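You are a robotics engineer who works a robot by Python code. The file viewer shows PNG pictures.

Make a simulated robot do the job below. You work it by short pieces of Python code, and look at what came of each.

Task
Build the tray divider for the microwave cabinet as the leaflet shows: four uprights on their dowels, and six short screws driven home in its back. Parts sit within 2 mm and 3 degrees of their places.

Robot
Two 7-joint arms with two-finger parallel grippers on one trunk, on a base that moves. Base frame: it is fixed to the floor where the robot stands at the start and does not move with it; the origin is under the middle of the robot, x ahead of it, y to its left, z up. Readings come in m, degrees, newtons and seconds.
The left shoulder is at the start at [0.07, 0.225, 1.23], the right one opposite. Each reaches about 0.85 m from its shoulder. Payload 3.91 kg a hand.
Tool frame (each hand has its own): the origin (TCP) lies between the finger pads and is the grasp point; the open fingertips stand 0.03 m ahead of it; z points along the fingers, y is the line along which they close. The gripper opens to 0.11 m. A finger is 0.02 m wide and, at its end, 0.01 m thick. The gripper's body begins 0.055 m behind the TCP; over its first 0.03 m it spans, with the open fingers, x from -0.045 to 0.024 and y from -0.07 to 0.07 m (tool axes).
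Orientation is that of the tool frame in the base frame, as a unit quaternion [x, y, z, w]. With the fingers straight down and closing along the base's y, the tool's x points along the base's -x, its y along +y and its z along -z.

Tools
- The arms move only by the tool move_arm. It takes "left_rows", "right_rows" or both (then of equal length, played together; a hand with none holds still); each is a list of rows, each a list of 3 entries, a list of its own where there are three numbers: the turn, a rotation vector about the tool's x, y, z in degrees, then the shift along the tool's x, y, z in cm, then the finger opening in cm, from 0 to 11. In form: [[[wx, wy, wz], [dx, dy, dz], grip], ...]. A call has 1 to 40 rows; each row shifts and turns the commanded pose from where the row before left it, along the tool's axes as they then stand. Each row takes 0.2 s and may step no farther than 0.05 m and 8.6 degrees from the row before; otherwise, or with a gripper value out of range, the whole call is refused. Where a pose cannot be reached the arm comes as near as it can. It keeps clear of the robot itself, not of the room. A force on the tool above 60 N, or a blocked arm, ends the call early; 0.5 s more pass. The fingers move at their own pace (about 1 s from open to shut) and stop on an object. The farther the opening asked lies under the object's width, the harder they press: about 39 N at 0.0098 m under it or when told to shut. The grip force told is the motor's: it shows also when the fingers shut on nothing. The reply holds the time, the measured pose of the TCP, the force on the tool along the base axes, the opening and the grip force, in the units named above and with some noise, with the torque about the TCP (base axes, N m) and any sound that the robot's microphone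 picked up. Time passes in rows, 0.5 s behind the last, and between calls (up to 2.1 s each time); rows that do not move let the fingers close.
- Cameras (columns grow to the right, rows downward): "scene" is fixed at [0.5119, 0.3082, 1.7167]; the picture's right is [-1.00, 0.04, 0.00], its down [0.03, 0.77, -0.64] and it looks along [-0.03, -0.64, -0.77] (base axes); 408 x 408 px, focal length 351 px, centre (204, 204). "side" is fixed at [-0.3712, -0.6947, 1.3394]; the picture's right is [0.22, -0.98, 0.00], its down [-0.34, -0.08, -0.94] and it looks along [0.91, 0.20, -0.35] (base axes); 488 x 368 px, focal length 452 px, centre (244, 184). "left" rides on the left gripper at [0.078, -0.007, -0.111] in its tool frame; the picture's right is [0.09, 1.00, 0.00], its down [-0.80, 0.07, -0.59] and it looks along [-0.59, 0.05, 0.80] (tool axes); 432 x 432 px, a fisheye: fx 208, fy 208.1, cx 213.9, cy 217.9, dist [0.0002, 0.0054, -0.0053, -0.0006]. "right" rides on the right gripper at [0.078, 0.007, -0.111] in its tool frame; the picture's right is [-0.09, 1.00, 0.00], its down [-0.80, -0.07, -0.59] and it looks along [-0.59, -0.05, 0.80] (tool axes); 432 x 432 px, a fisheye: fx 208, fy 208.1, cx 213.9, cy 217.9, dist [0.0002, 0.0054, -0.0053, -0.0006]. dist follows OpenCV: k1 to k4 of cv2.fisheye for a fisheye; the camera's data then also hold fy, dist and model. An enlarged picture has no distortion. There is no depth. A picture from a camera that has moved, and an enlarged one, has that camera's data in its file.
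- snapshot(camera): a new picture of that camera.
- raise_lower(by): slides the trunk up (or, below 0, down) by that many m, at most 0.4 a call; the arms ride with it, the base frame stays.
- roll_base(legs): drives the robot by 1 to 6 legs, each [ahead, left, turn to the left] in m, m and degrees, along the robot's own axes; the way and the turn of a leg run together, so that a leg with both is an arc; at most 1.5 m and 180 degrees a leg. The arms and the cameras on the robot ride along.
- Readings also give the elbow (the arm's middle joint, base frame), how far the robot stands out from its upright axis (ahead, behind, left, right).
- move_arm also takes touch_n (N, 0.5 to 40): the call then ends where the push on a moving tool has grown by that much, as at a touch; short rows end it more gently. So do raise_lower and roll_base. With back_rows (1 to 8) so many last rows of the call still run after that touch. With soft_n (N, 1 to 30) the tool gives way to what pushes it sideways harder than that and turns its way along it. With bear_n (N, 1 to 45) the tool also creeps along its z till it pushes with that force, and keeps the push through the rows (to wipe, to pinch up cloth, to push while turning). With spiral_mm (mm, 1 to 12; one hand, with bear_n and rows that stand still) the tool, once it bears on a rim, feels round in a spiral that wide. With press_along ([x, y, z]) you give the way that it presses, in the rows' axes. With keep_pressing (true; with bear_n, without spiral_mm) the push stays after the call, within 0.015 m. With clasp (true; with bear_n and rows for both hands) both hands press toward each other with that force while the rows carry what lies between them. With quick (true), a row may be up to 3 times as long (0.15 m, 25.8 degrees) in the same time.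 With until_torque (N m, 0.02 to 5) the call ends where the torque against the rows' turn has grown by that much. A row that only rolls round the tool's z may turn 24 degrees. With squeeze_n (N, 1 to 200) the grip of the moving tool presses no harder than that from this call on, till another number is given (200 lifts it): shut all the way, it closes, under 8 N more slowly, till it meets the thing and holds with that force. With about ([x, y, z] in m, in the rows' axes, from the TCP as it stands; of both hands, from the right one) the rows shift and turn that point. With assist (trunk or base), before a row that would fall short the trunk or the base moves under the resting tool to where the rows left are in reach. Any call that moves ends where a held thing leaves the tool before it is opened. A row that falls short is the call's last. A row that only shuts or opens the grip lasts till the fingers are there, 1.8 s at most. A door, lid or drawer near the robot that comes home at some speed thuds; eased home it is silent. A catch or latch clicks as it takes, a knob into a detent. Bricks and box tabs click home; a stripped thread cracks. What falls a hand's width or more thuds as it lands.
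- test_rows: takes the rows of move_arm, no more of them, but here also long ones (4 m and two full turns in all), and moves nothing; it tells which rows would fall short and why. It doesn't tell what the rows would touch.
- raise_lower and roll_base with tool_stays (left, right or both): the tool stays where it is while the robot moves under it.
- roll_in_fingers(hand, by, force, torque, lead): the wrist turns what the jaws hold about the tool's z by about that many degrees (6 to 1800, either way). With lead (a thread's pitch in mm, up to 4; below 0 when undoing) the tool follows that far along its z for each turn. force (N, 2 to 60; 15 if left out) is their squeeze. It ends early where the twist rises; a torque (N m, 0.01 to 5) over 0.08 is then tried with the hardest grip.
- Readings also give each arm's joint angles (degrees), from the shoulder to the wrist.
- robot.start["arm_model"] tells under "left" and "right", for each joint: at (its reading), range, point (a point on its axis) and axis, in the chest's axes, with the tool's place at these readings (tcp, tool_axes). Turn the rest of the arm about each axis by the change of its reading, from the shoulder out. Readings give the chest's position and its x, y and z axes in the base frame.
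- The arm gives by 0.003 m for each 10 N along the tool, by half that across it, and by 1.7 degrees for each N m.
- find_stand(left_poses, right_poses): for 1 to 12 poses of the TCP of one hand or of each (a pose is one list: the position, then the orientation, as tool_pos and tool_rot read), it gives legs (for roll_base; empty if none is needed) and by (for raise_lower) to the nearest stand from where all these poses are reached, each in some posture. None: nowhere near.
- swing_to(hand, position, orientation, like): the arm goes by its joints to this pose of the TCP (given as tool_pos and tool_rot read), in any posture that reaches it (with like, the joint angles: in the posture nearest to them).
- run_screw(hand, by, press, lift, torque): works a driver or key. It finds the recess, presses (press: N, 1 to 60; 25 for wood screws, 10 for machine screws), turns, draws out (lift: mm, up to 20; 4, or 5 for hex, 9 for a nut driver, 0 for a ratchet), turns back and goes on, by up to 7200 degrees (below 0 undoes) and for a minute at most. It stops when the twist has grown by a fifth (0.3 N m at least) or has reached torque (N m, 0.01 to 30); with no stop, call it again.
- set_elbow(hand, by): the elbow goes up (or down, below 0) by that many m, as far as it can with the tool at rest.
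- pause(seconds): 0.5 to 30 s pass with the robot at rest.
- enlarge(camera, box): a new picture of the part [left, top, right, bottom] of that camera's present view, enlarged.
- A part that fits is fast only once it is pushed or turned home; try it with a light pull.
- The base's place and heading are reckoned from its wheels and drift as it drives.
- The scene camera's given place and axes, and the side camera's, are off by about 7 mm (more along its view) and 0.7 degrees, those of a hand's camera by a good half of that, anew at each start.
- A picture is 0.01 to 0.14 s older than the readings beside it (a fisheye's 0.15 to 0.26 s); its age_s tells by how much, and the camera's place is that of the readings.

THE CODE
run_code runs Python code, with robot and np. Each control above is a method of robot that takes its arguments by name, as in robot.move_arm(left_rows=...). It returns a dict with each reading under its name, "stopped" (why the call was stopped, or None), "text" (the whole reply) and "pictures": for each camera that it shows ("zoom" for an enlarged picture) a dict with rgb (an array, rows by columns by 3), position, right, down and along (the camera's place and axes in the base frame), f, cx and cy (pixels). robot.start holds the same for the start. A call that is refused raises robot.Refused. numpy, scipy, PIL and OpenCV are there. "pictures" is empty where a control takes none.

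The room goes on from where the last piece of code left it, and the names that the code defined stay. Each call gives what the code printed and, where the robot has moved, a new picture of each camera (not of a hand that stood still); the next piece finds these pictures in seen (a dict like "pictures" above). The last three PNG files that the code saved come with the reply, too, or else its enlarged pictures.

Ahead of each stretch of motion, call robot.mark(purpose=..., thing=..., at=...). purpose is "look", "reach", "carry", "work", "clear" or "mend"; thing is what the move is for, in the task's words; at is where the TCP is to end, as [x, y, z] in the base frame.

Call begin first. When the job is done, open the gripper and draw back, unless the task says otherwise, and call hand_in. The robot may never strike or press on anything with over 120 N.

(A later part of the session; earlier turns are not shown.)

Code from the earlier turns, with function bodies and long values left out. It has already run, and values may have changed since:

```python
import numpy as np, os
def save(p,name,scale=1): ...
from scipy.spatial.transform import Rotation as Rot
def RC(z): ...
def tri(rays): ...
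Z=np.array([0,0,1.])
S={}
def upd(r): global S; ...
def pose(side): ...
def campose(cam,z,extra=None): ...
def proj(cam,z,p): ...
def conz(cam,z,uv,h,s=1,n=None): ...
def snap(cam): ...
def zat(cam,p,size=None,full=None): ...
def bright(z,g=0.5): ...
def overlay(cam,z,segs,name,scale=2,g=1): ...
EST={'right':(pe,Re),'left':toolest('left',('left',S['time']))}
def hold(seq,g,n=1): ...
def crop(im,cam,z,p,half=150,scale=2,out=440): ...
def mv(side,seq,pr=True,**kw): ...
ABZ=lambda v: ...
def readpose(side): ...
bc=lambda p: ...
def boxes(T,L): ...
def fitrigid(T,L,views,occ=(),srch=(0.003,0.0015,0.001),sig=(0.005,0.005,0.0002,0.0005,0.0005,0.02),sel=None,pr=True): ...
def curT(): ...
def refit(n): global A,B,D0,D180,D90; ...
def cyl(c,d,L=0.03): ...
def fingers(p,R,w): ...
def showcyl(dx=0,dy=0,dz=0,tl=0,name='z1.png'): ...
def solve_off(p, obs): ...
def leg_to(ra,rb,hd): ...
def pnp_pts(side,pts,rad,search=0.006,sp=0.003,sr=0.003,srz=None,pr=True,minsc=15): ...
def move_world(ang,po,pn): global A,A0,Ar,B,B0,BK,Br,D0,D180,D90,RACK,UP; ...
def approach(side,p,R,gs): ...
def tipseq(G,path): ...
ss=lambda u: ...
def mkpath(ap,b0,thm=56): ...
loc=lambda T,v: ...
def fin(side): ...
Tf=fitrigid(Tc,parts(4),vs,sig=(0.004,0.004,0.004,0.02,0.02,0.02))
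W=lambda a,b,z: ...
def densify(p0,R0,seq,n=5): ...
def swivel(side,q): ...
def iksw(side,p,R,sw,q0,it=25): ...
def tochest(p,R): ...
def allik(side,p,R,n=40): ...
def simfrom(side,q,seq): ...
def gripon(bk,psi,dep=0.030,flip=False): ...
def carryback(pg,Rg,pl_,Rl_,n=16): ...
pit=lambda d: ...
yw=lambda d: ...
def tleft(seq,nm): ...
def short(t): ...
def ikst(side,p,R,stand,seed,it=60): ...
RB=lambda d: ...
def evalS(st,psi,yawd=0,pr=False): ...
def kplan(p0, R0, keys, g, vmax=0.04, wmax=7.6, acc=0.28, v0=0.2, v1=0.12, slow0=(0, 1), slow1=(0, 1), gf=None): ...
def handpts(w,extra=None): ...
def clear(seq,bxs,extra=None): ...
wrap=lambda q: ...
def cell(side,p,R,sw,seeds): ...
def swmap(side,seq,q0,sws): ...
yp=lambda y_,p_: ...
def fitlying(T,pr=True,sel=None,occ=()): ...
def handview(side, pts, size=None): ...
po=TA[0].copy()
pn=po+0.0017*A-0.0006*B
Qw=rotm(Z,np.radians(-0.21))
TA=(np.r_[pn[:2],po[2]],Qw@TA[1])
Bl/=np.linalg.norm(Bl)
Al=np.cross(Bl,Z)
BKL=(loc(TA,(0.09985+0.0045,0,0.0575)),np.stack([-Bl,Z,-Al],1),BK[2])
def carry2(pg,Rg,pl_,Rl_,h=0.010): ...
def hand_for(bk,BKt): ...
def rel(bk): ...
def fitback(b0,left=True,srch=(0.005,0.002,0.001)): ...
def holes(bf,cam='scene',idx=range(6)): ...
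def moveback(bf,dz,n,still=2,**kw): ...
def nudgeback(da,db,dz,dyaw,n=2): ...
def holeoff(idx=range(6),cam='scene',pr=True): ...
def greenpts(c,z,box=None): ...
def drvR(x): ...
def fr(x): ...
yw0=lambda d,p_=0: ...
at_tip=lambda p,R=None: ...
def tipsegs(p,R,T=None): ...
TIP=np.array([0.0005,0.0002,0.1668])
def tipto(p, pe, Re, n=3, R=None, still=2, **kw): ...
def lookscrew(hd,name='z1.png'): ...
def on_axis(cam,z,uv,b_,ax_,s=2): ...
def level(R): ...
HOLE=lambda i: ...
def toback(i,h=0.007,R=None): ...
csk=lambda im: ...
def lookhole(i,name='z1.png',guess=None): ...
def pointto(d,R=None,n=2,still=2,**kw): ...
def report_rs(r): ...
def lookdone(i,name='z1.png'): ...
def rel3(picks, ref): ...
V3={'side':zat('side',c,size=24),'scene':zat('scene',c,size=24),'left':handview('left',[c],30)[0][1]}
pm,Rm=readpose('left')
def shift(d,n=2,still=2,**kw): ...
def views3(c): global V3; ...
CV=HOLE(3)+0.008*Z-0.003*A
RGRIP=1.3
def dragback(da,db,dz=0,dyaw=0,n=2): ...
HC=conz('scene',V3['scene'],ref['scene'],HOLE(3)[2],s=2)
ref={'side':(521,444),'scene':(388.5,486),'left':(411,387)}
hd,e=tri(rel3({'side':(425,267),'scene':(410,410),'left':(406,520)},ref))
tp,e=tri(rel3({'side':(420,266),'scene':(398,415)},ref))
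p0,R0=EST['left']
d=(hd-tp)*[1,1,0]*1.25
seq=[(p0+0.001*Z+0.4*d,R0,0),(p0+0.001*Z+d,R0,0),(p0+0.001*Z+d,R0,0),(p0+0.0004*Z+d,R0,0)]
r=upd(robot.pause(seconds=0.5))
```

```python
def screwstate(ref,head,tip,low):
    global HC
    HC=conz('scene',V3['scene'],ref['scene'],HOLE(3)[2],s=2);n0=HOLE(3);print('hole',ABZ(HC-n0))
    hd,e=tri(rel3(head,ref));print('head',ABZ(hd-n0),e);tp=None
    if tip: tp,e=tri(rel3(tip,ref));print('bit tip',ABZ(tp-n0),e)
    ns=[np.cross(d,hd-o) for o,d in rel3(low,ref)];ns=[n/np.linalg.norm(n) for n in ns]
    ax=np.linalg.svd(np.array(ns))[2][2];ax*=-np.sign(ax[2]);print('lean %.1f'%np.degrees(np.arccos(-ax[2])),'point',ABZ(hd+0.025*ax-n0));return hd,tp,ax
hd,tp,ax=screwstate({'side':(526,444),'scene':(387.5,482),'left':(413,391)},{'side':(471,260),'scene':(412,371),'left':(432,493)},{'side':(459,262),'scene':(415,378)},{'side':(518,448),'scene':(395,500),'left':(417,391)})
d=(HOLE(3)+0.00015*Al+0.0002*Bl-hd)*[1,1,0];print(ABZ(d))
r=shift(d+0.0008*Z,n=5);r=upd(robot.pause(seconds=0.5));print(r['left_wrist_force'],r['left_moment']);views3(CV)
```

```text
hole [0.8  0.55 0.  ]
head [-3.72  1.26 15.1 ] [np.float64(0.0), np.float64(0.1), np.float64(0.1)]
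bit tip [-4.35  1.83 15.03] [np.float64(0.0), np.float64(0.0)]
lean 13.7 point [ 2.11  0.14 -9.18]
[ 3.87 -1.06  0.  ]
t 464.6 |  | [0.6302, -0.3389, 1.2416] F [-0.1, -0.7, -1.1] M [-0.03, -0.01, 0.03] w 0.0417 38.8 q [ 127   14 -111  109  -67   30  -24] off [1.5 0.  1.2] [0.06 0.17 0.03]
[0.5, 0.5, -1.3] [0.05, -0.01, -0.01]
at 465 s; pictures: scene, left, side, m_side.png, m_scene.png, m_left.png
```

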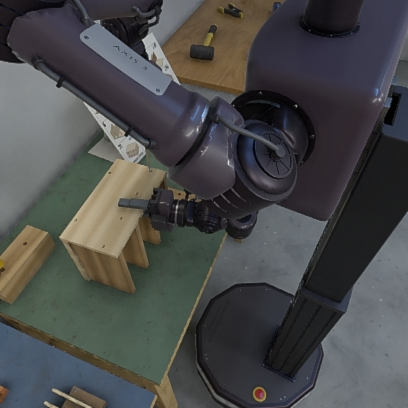

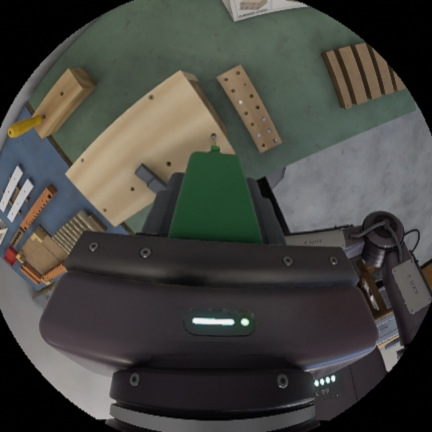

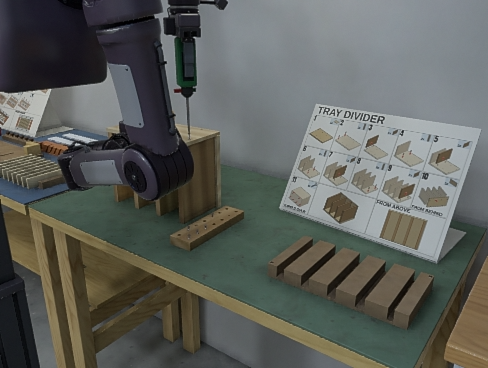

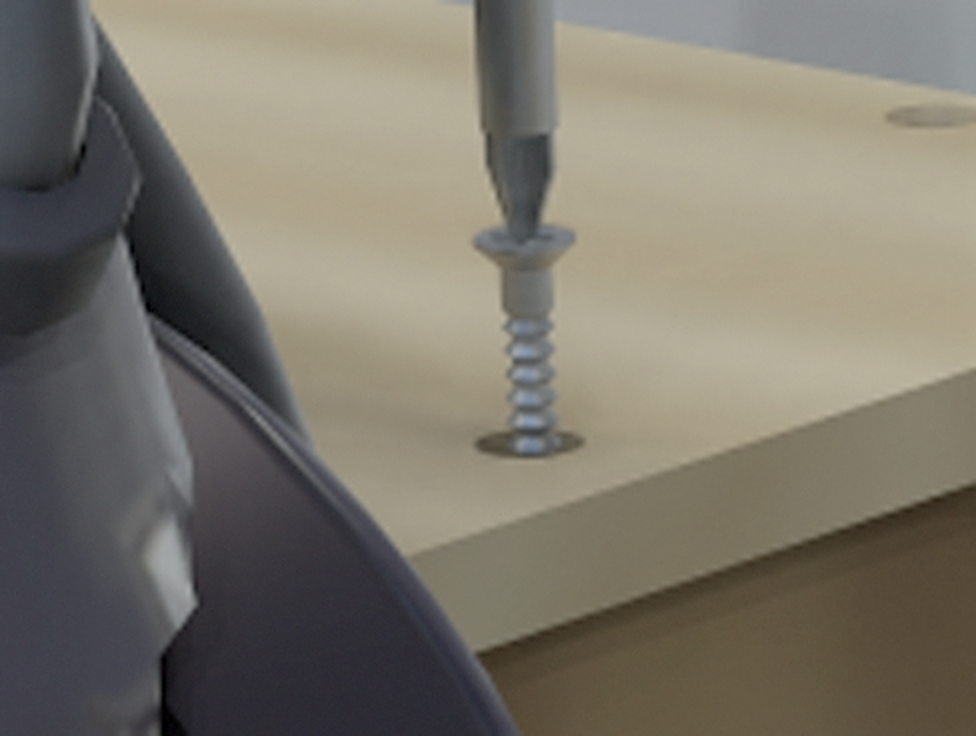

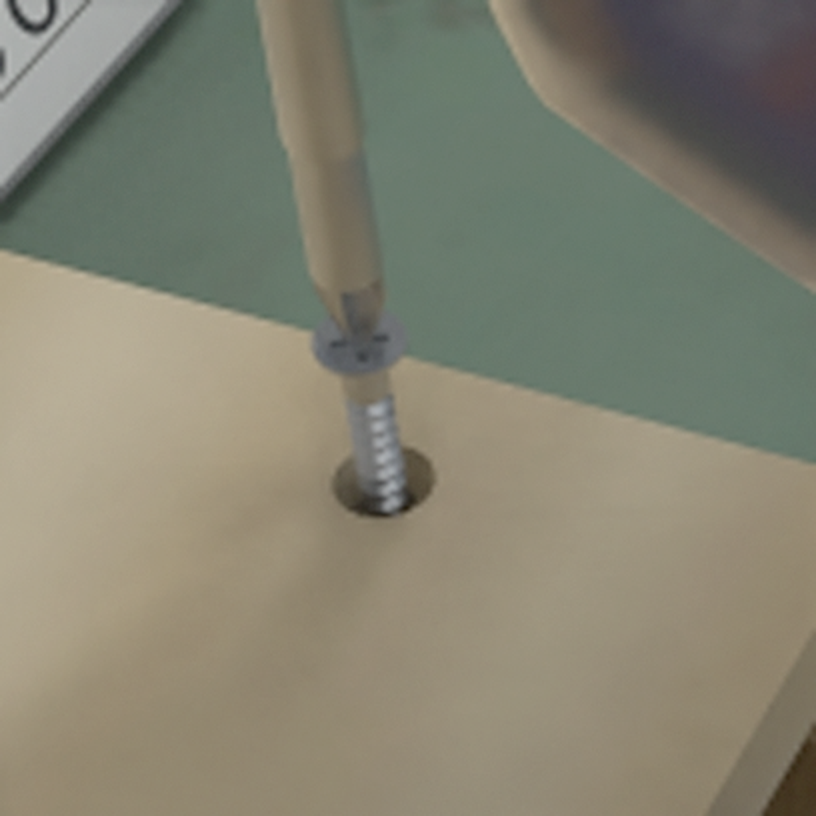

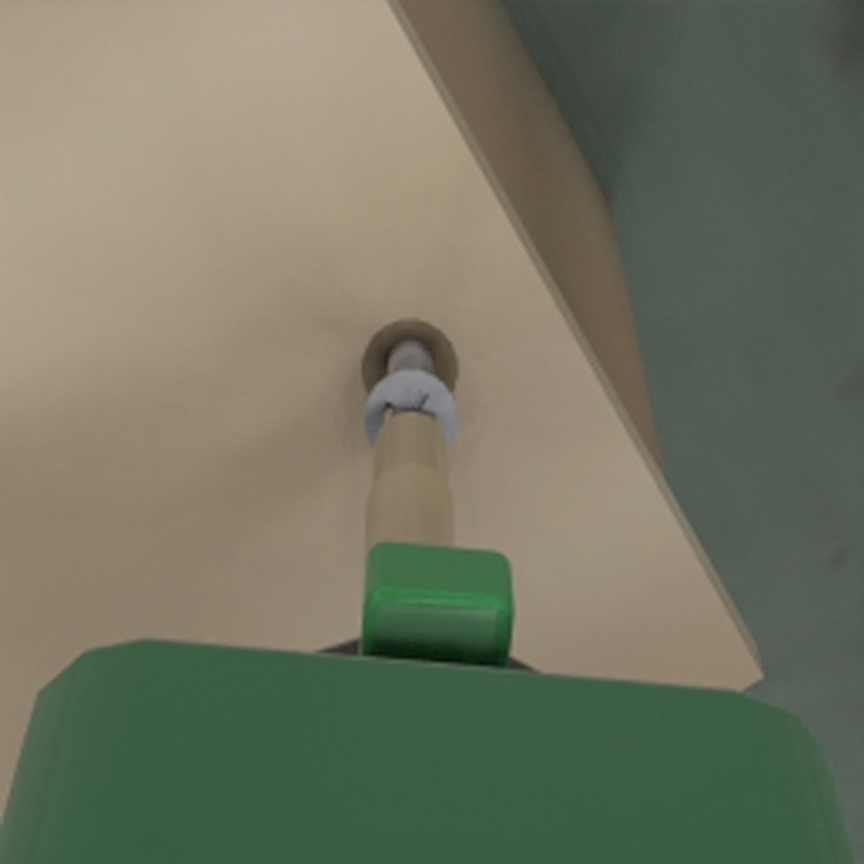

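```python
hd,tp,ax=screwstate({'side':(529.5,443),'scene':(383.5,481),'left':(410,369)},{'side':(524,239),'scene':(359,341),'left':(411,415)},None,{'side':(533,446),'scene':(386,498),'left':(410.5,360)})
s=holeoff(idx=(0,1,2,4,5));pm,Rm=readpose('left');print(ABZ(pm+Rm@TIP-HOLE(3)),np.degrees(np.cross(Rm[:,2],-Z)).round(2))
z=zat('right',HOLE(3)+0.008*Z,size=50);save(bright(z,0.7),'z1.png',2)
```

```text
hole [1.16 0.56 0.  ]
head [ 1.36  0.28 15.8 ] [np.float64(0.1), np.float64(0.0), np.float64(0.1)]
lean 0.4 point [ 1.32  0.44 -9.2 ]
0 [-0.31  0.71] 1 [0.18 0.66] 2 [0.65 0.6 ] 4 [-0.21  1.25] 5 [0.84 1.09] | ahead 0.37 left 0.82 mm, yaw 0.33 deg
[ 0.79 -0.41 15.92] [-0.19  0.    0.  ]
at 465 s; pictures: z1.png
```

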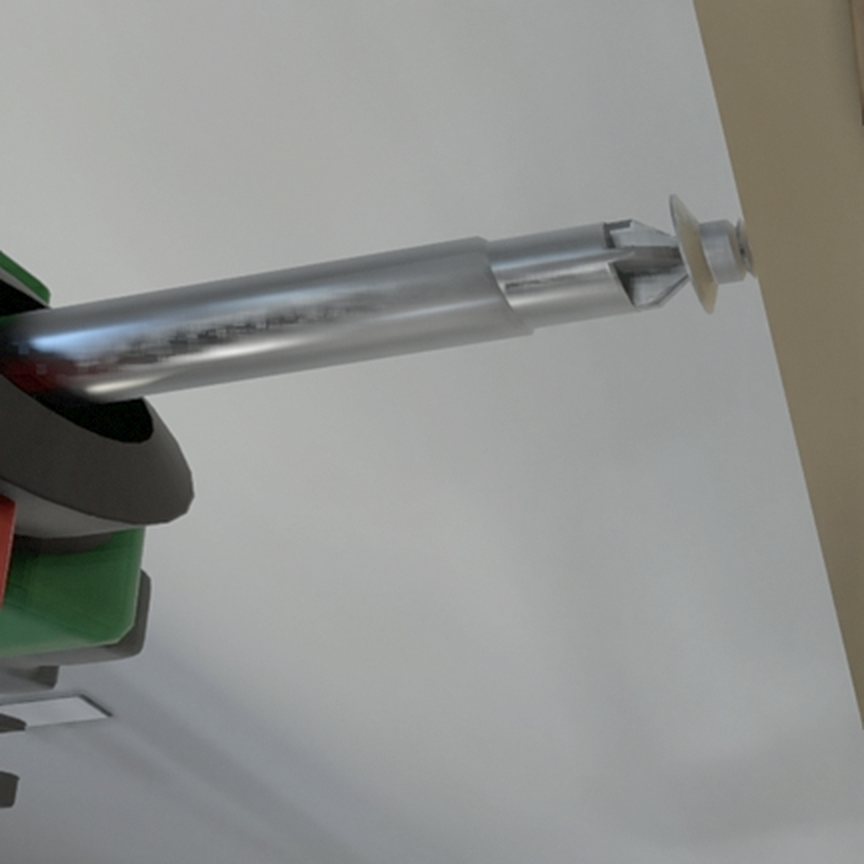

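```python
def quick3(c,name='z1.png',mm=17):
    ims=[]
    for cam in('left','side','scene'):
        z=zat(cam,c,size=30 if cam=='left' else 24);half=int(np.linalg.norm(proj(cam,z,c+RC(z)[:,0]*mm/1000)-proj(cam,z,c))*2)
        ims.append(crop(overlay(cam,z,[[HOLE(IH)+0.004*Z*0,HOLE(IH)+0.02*Z]] if cam!='left' else [],None,2,0.7),cam,z,c,half,2,480))
    save(np.hstack(ims),name)
IH=3
robot.mark(purpose='work',thing='the first screw, started in its pilot hole',at=(HOLE(3)+0.008*Z-Rm@TIP).tolist())
r=shift(-0.0025*Z-0.0005*Al,n=3,still=3);print(r.get('left_mean force'),ABZ(readpose('left')[0]+readpose('left')[1]@TIP-HOLE(3)));quick3(HOLE(3)+0.01*Z)
```

```text
t 466.3 |  | [0.6289, -0.3384, 1.2381] F [0.6, 0.0, 2.0] M [-0.02, 0.01, 0.01] w 0.0417 38.7 q [ 127   14 -111  109  -67   30  -24] off [0.7 0.3 0.2] [ 0.06  0.17 -0.13]
[0.22, -0.26, 1.94] [-0.73 -0.69 13.35]
at 467 s; pictures: scene, side, z1.png
```

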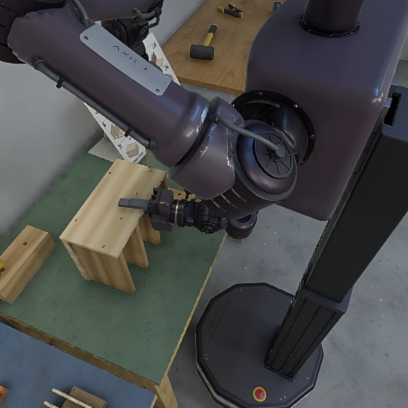

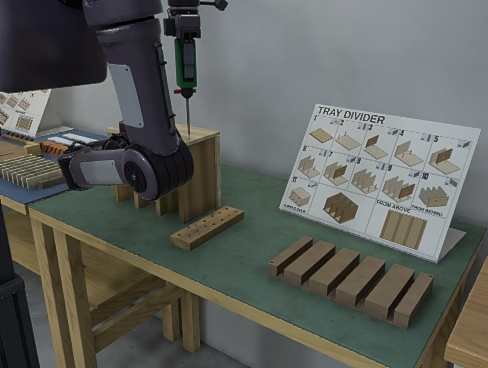

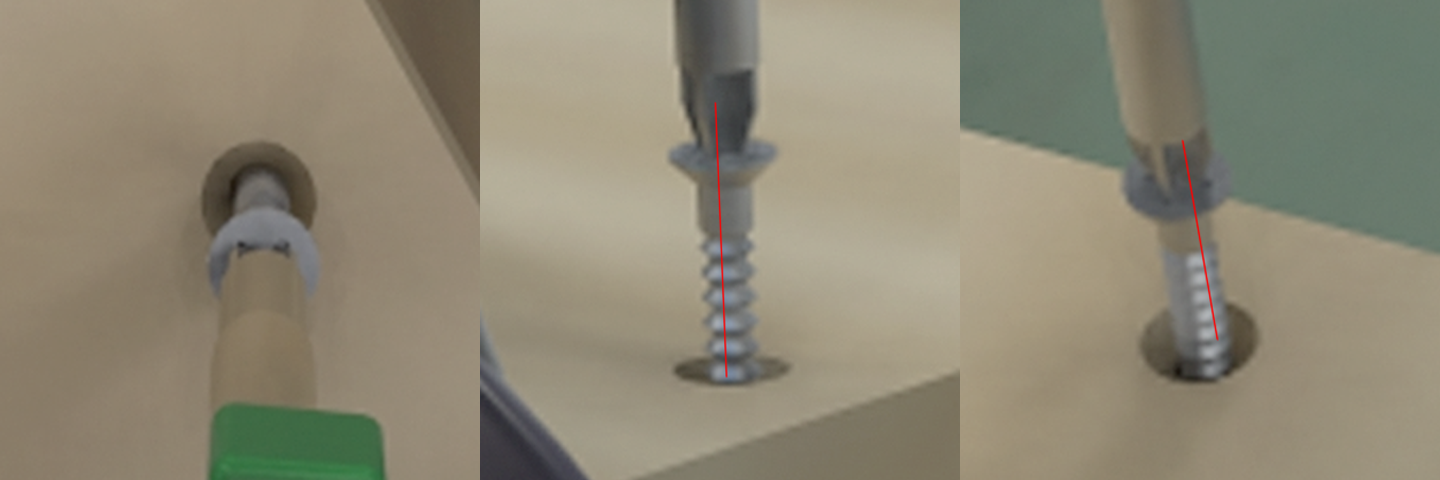

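```python
def state(r):
    pm,Rm=readpose('left');print('mean F',r.get('left_mean force'),'M',r['left_moment'],'bit',ABZ(pm+Rm@TIP-HOLE(IH)),'cmd',ABZ(EST['left'][0]+EST['left'][1]@TIP-HOLE(IH)))
r=shift(-0.0028*Z,n=3,still=4);state(r);quick3(HOLE(3)+0.01*Z)
```

```text
t 468.1 |  | [0.6292, -0.3379, 1.2381] F [0.6, 0.8, 9.1] M [0.04, 0.0, 0.04] w 0.0417 38.8 q [ 127   14 -111  109  -67   29  -24] off [1.  0.8 3. ] [-0.04  0.22  0.03]
mean F [0.4, 0.19, 7.21] M [0.04, 0.0, 0.04] bit [-0.58 -0.48 13.32] cmd [-0.78 -0.69  9.7 ]
at 471 s; pictures: scene, side, z1.png
```

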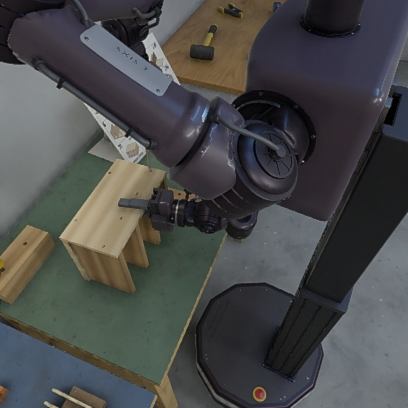

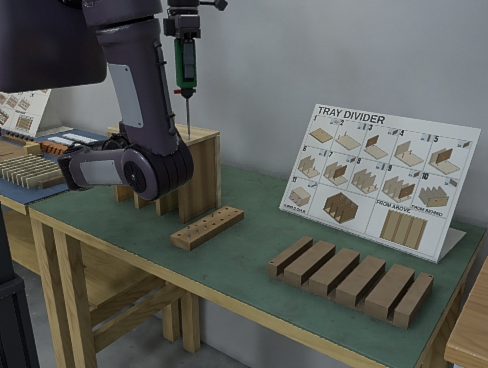

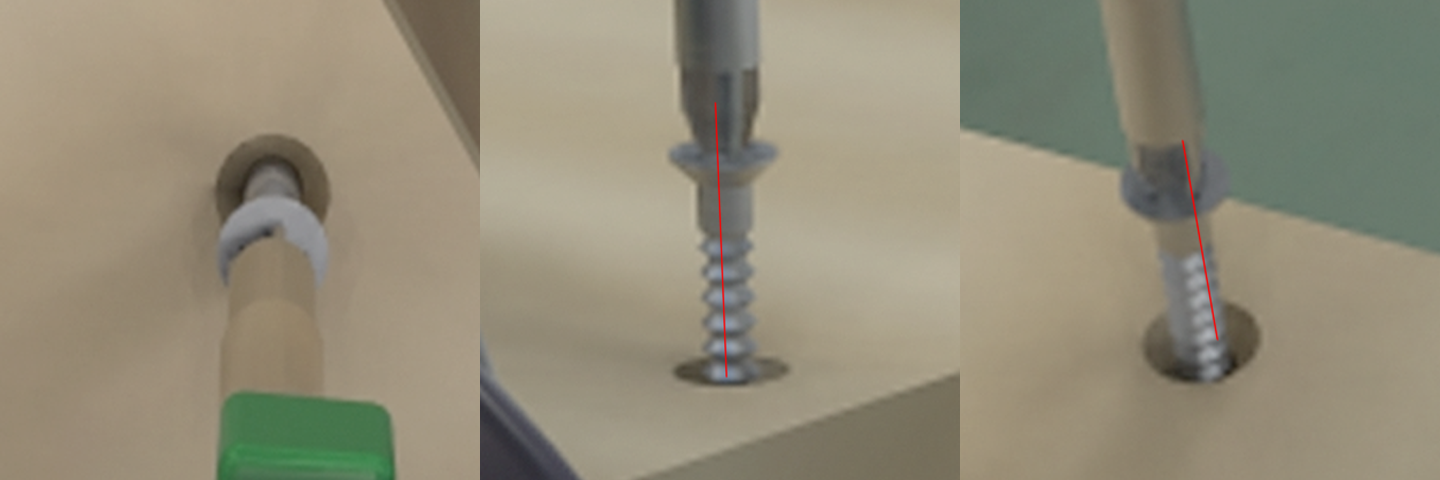

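```python
rows_=[];c=HOLE(3)+0.019*Z
for k in range(4):
    ims=[]
    for cam in('left','right','side','scene'):
        z=zat(cam,c,size=24);half=int(np.linalg.norm(proj(cam,z,c+RC(z)[:,0]*0.008)-proj(cam,z,c))*2)
        ims.append(crop(overlay(cam,z,[],None,2,0.7),cam,z,c,half,2,240));print(cam,z.get('age_s'),end=' ')
    rows_.append(np.hstack(ims))
    if k<3: r=upd(robot.pause(seconds=0.5));print(r['time'],r['left_wrist_force'],r['left_moment'],[l for l in r['text'].split('\n') if 'sound' in l or 'hear' in l])
save(np.vstack(rows_),'z1.png')
```

```text
left 0.236 right 0.208 side 0.089 scene 0.079 477.1 [-1.1, 0.2, 8.1] [-0.05, -0.01, -0.03] []
left 0.222 right 0.208 side 0.062 scene 0.072 481.4 [-0.6, 0.1, 9.0] [0.03, 0.01, 0.01] []
left 0.228 right 0.2 side 0.068 scene 0.055 485.5 [-0.1, 0.7, 8.0] [0.02, 0.03, 0.04] []
left 0.231 right 0.193 side 0.094 scene 0.074
at 489 s; pictures: scene, side, z1.png
```

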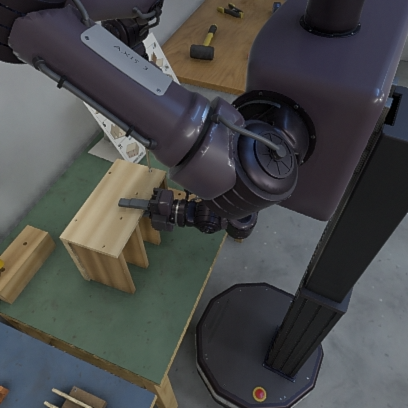

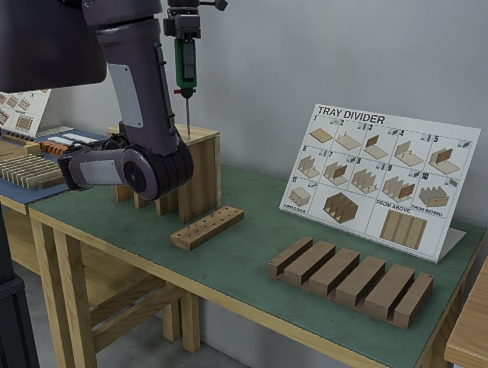

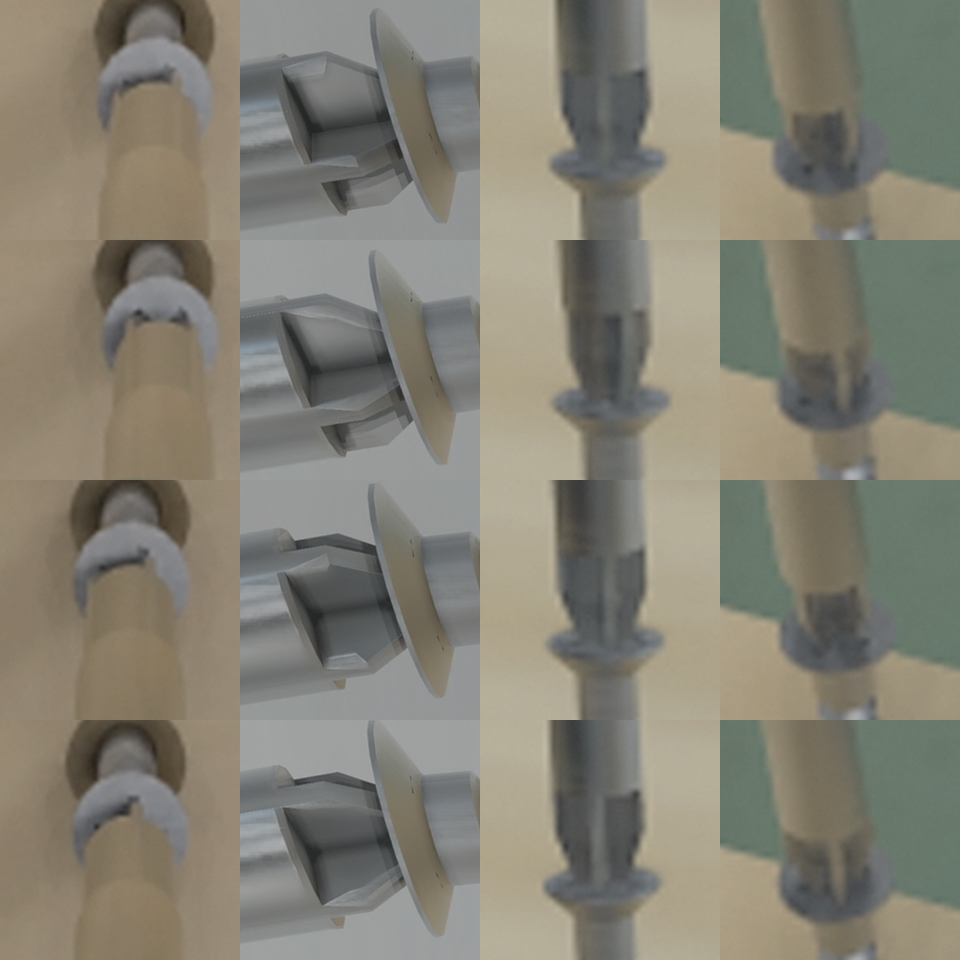

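```python
p0,R0=EST['left']
seq=[(p0-d*Z,R0,0) for d in(0.0015,0.003,0.0045,0.0045,0.0045,0.0045,0.0045,0.0045)]
r=mv('left',seq);EST['left']=seq[-1][:2];pm,Rm=pose('left');dep=(pm+Rm@TIP-HOLE(3))[2];print(r.get('left_mean force'),ABZ(pm+Rm@TIP-HOLE(3)))
if dep>0.012:
    r=shift(0.0072*Z,n=2,still=2)
state(r);quick3(HOLE(3)+0.01*Z)
```

```text
t 492.9 |  | [0.6265, -0.3402, 1.2398] F [-3.0, 0.5, 19.5] M [-0.59, 0.43, 0.01] w 0.0417 39.4 q [ 126   14 -111  109  -66   30  -25] off [-1.7 -1.5  9.2] [-0.2   1.1  -0.07]
[-2.94, 0.37, 19.45] [-4.5  -4.51 14.42]
t 494.3 |  | [0.6279, -0.3392, 1.2403] F [-1.8, 0.4, 3.4] M [0.1, 0.2, -0.03] w 0.0417 38.9 q [ 126   14 -111  109  -67   30  -24] off [-0.3 -0.5  2.5] [ 0.18  0.62 -0.07]
mean F [-1.27, 0.24, 4.63] M [0.1, 0.2, -0.03] bit [-2.46 -1.23 15.48] cmd [-0.78 -0.69 12.4 ]
at 497 s; pictures: scene, side, z1.png
```

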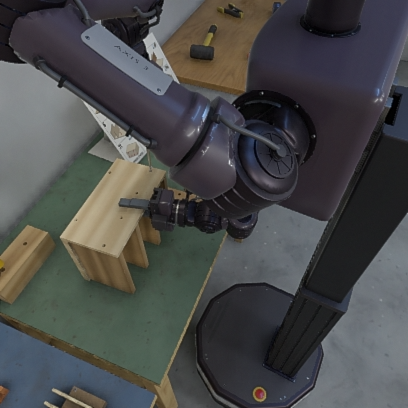

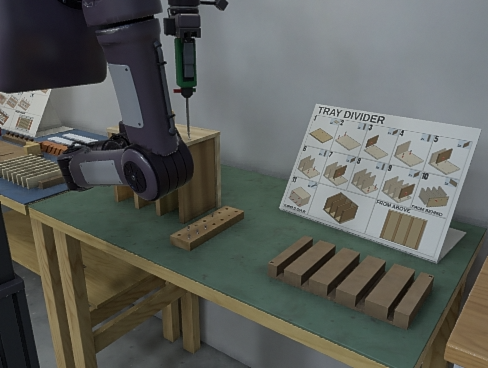

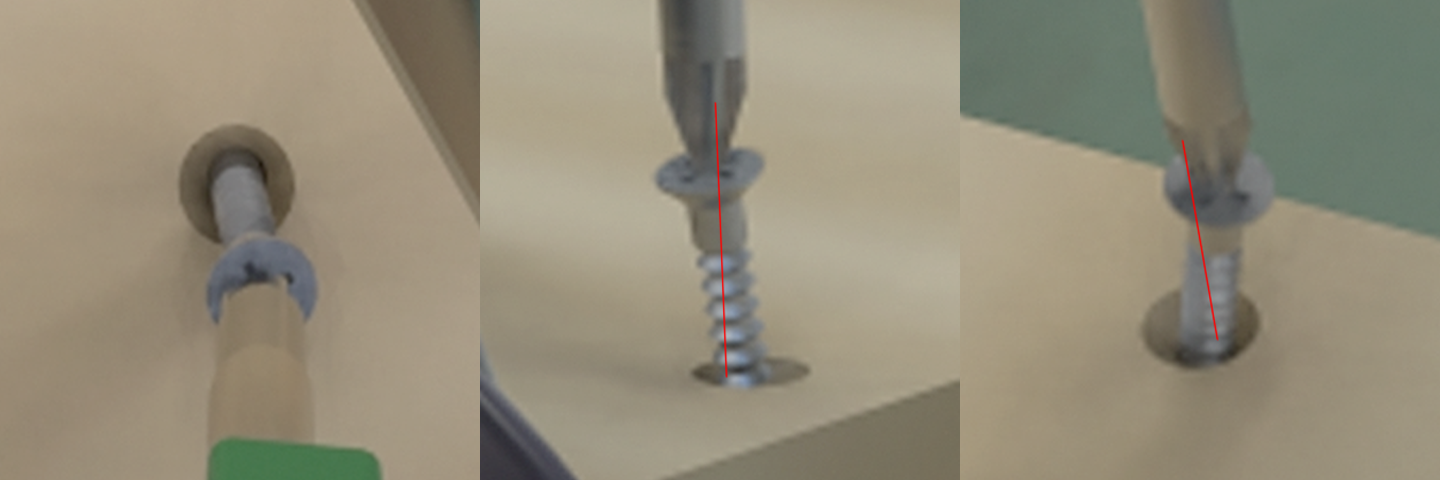

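```python
s=holeoff(idx=(0,1,2,4,5));views3(CV)
import os,glob
print(sorted(glob.glob('*zoom*'))[-5:],len(glob.glob('*')))
Tn=fitlying(TA,occ=[BKL],sel=lambda j,q,i,cam:q[0]<0.9);print('divider',ABZ(Tn[0]-TA[0]),np.degrees(Rot.from_matrix(Tn[1]@TA[1].T).as_rotvec()).round(2))
# pilot holes as measured before the release, in today's frame
To=(Qw@(Tf[0]-po)+np.r_[pn[:2],po[2]],Qw@Tf[1]);osc=campose('scene',snap('scene'))[0]
PIL={}
for i,v in zip(range(6),((122.34,90.26),(41.3,90.31),(-39.65,90.58),(-121.14,90.58),(81.54,-7.21),(-80.69,-7.18))):
    p=loc(To,np.r_[99.85,v]/1000);d=p-osc;zt_=HOLE(i)[2]-0.0091;p=osc+d*(zt_-osc[2])/d[2];PIL[i]=np.array([Al,Bl])@(p-HOLE(i));print(i,(PIL[i]*1000).round(2),'dz %.2f'%((loc(To,np.r_[99.85,v]/1000)[2]-zt_)*1000))
views3(CV)
```

```text
0 [-0.99 -0.67] 1 [ 0.03 -0.66] 2 [ 0.9  -0.68] 4 [-0.63  0.35] 5 [1.26 0.27] | ahead 0.38 left -0.35 mm, yaw 0.63 deg
[] 16
rigid n [63, 74, 61, 22, 12, 14, 1, 23, 84, 51, 51] med 0.11 d [ 0.04  0.08 -0.09] [-0.01  0.15 -0.13] sd [0.05 0.04 0.03] [0.02 0.03 0.02]
divider [0.09 0.08 0.04] [ 0.18  0.09 -0.01]
0 [0.7  0.06] dz 0.47
1 [0.37 0.06] dz 0.31
2 [-0.17  0.18] dz 0.16
3 [-0.46 -0.2 ] dz 0.01
4 [ 0.64 -0.5 ] dz 0.47
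5 [ 0.01 -0.61] dz 0.16
at 516 s; pictures: m_side.png, m_scene.png, m_left.png
```

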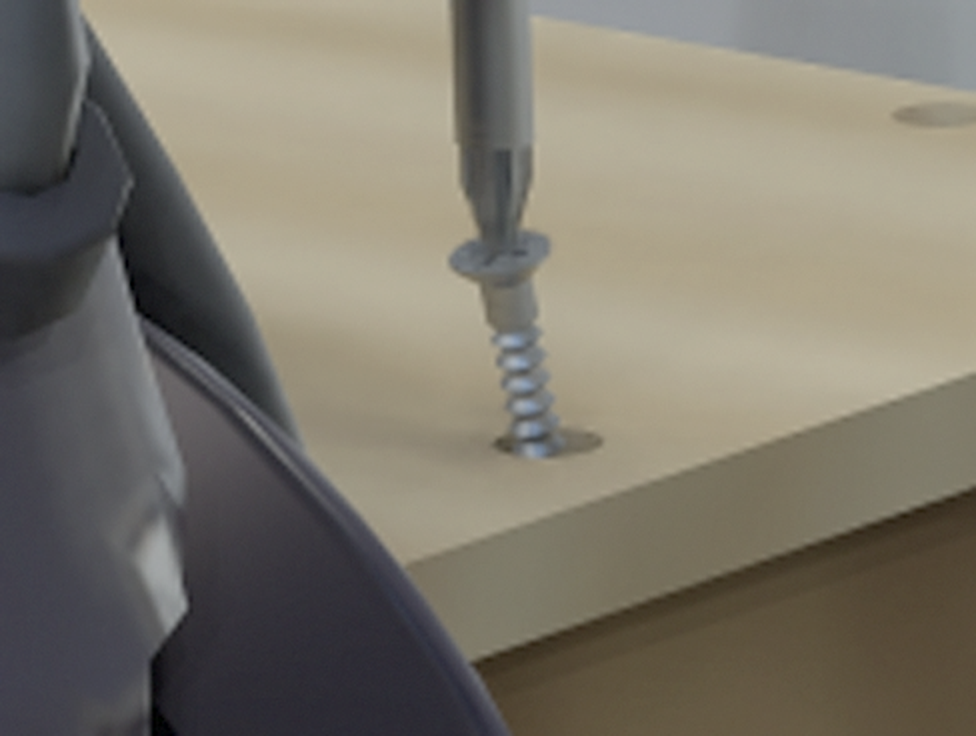

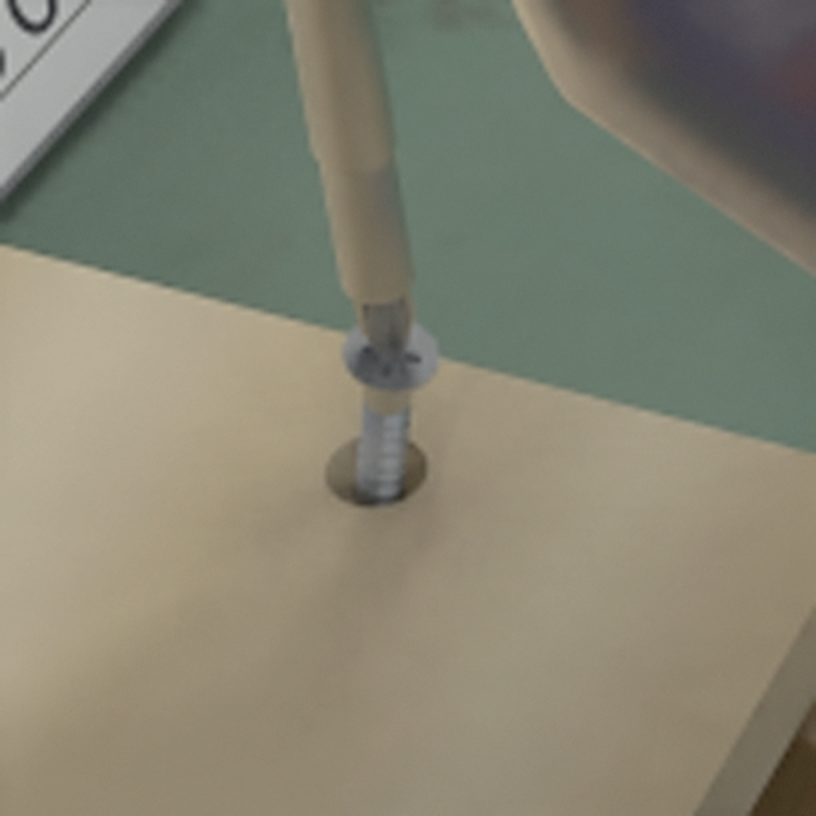

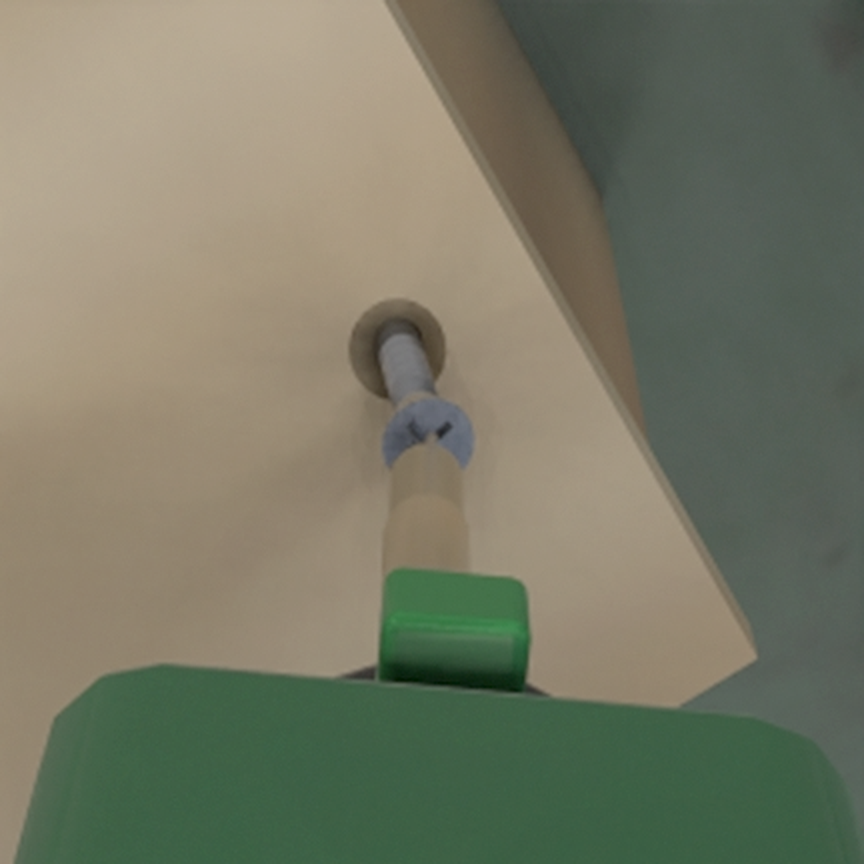

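```python
hd,tp,ax=screwstate({'side':(549,441),'scene':(376,470),'left':(397,349)},{'side':(500,256),'scene':(391,357),'left':(428,442)},None,{'side':(534,446),'scene':(379,488),'left':(402,349)})
robot.mark(purpose='mend',thing='the leaning first screw',at=(HC+0.014*Z-Rm@TIP).tolist())
d=(HC-hd)*[1,1,0];print(ABZ(d))
p0,R0=EST['left'];lag=(pm+Rm@TIP-(p0+R0@TIP))*[1,1,0];print(ABZ(lag))
d=d-0.0009*Al*0
seq=[(p0+0.0012*Z,R0,0)]+[(p0+0.0016*Z+(d-0.001*Al)*t,R0,0) for t in(0.25,0.5,0.75,1)]
r=mv('left',hold(seq,0,3));EST['left']=seq[-1][:2];state(r);views3(CV)
```

```text
hole [ 2.28 -0.36  0.  ]
head [-1.79 -0.19 15.03] [np.float64(0.3), np.float64(0.6), np.float64(0.7)]
lean 11.7 point [ 3.26 -0.   -9.45]
[ 4.07 -0.17  0.  ]
[-3.71 -3.82  0.  ]
t 517.8 |  | [0.6327, -0.3394, 1.2407] F [-0.2, 0.5, -1.9] M [-0.02, -0.02, -0.04] w 0.0417 39.0 q [ 127   14 -111  109  -67   30  -25] off [1.7 0.7 1.3] [0.06 0.17 0.13]
mean F [0.29, -0.08, -1.68] M [-0.02, -0.02, -0.04] bit [ 3.24  0.28 15.8 ] cmd [ 2.29 -0.86 14.  ]
at 518 s; pictures: scene, left, side, m_side.png, m_scene.png, m_left.png
```

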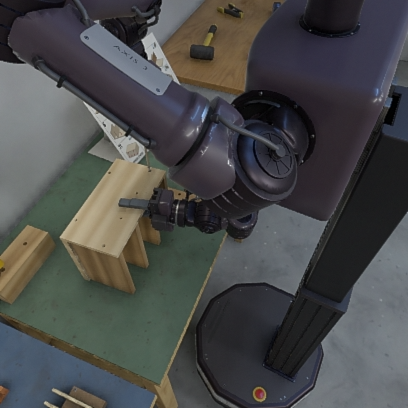

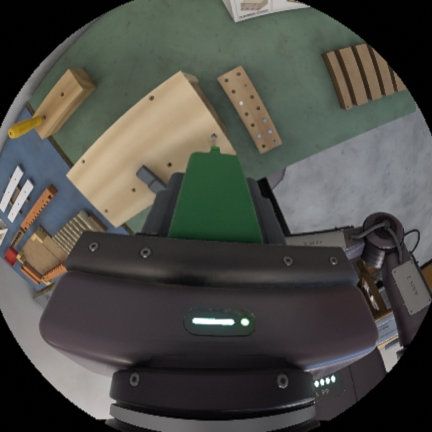

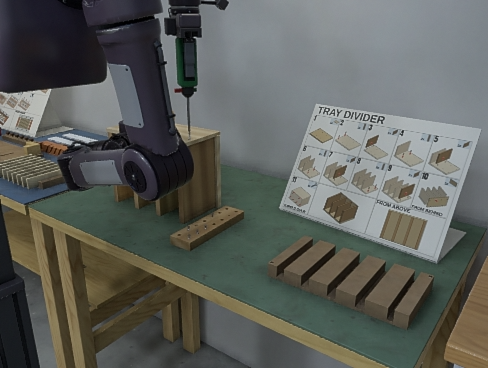

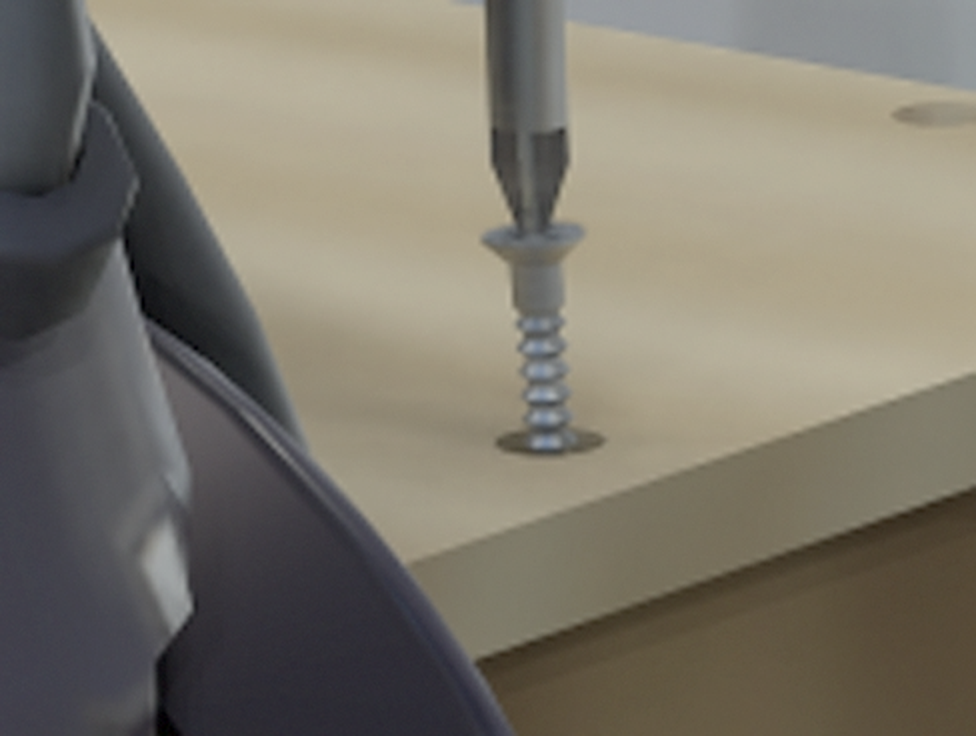

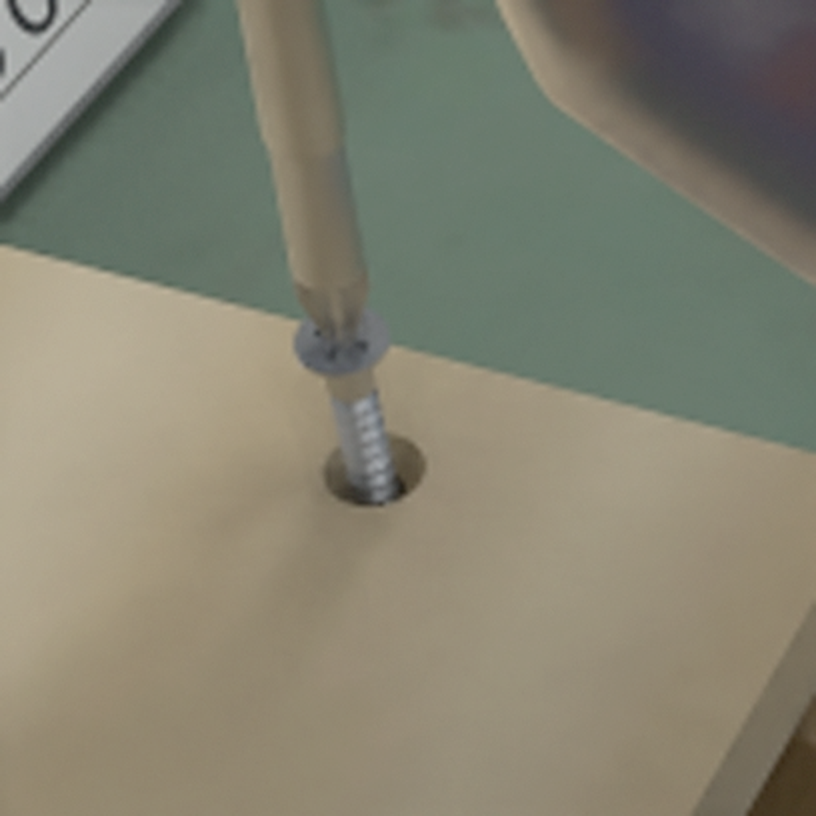

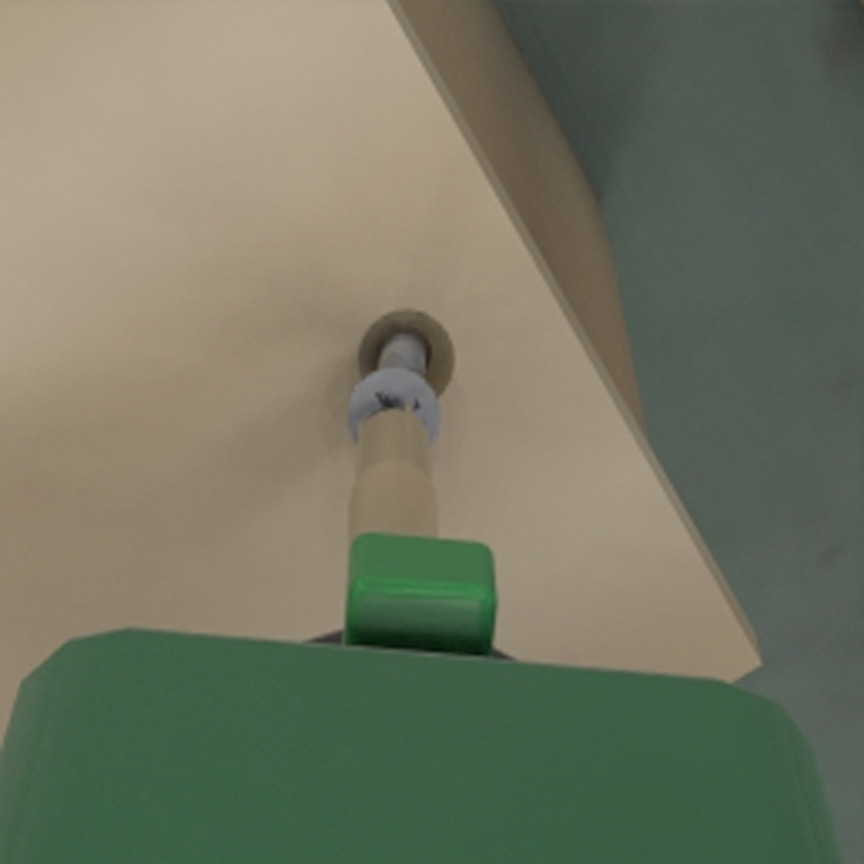

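```python
r=shift(-0.0018*Z-0.0005*Al-0.0006*Bl,n=3,still=3);state(r);quick3(HOLE(3)+0.01*Z)
```

```text
t 519.1 |  | [0.6317, -0.3397, 1.2391] F [-0.4, 0.1, -1.2] M [0.02, -0.01, -0.02] w 0.0417 38.9 q [ 126   13 -111  109  -67   30  -25] off [1.4 0.8 1.5] [-0.04  0.22  0.13]
mean F [-0.29, 0.02, 0.72] M [0.02, -0.01, -0.02] bit [ 2.24 -0.47 13.77] cmd [ 1.79 -1.47 12.2 ]
at 519 s; pictures: scene, side, z1.png
```

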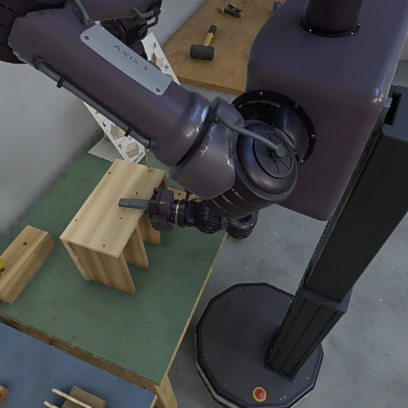

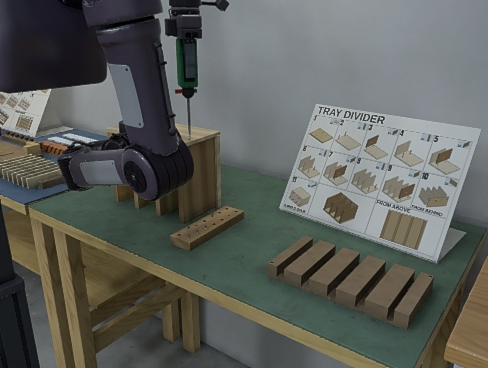

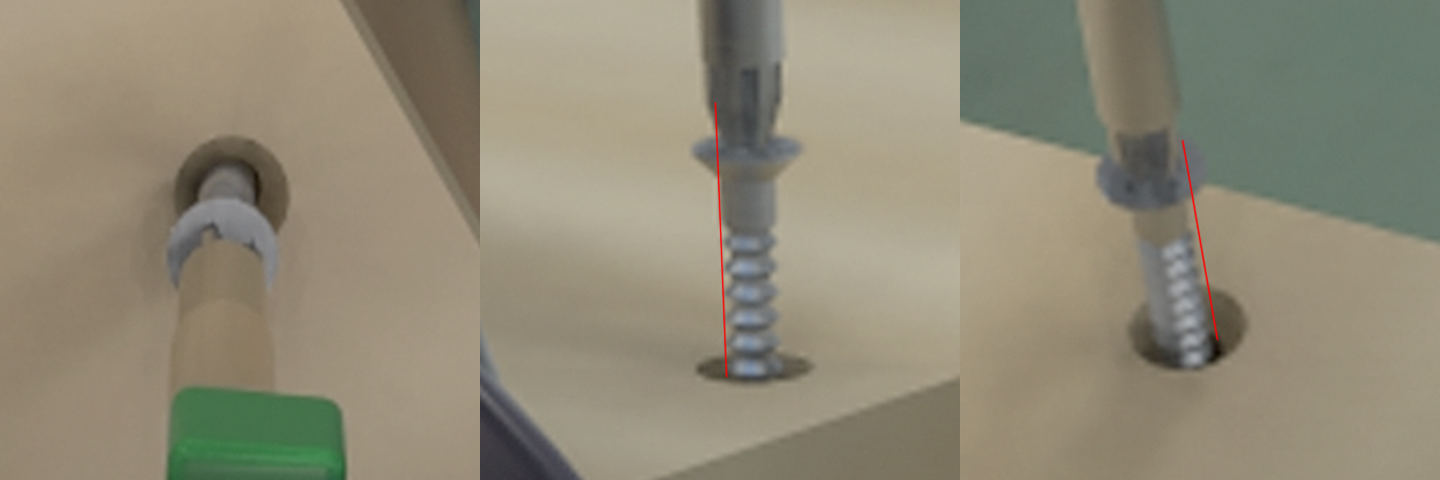

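```python
robot.mark(purpose='mend',thing='the first screw and the back',at=(EST['left'][0]+0.02*Z).tolist())
p0,R0=EST['left'];sl=[(p0+d*Z,R0,0) for d in(0.002,0.005,0.010,0.016,0.021,0.023)]
r=mv('left',hold(sl,0,1));EST['left']=sl[-1][:2]
# right: unload, centre the jaws on the back, close
pr_,Rr_=readpose('right');print(ABZ(pr_-EST['right'][0]),S['right_grip_width'],S['right_wrist_force'])
p0,R0=EST['right'];p1=np.r_[(p0+0.6*(pr_-p0))[:2],1.0537]
seq=[((p0+p1)/2,R0,RGRIP),(p1,R0,RGRIP),(p1,R0,0),(p1,R0,0),(p1,R0,0)]
r=mv('right',seq);EST['right']=seq[-1][:2];print(r.get('right_mean force'))
s=holeoff();quick3(HOLE(3)+0.008*Z)
```

```text
t 520.9 |  | [0.6309, -0.3412, 1.2607] F [0.3, 0.4, -3.7] M [0.02, 0.01, 0.01] w 0.0417 39.1 q [ 129   14 -110  108  -69   32  -25] off [ 0.6 -0.7  0.1] [-0.04  0.22 -0.07]
[ 0.27 -0.08  1.94] 0.0135 [-1.1, 0.5, 5.2]
t 523.1 |  | [0.6682, -0.2265, 1.0544] F [-0.4, 0.8, 3.2] M [-0.04, 0.07, 0.12] w 0.0087 39.2 q [  9   6 -90  87  71  -5 -78] off [-1.1  1.7  0.7] [-0.12 -0.07 -0.18]
[-0.29, 0.21, 1.36]
0 [-0.98 -0.41] 1 [ 0.31 -0.47] 2 [ 1.52 -0.5 ] 3 [ 2.73 -0.58] 4 [-0.5   1.04] 5 [2.09 0.91] | ahead 0.86 left 0.00 mm, yaw 0.88 deg
at 523 s; pictures: scene, right, left, side, z1.png
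```

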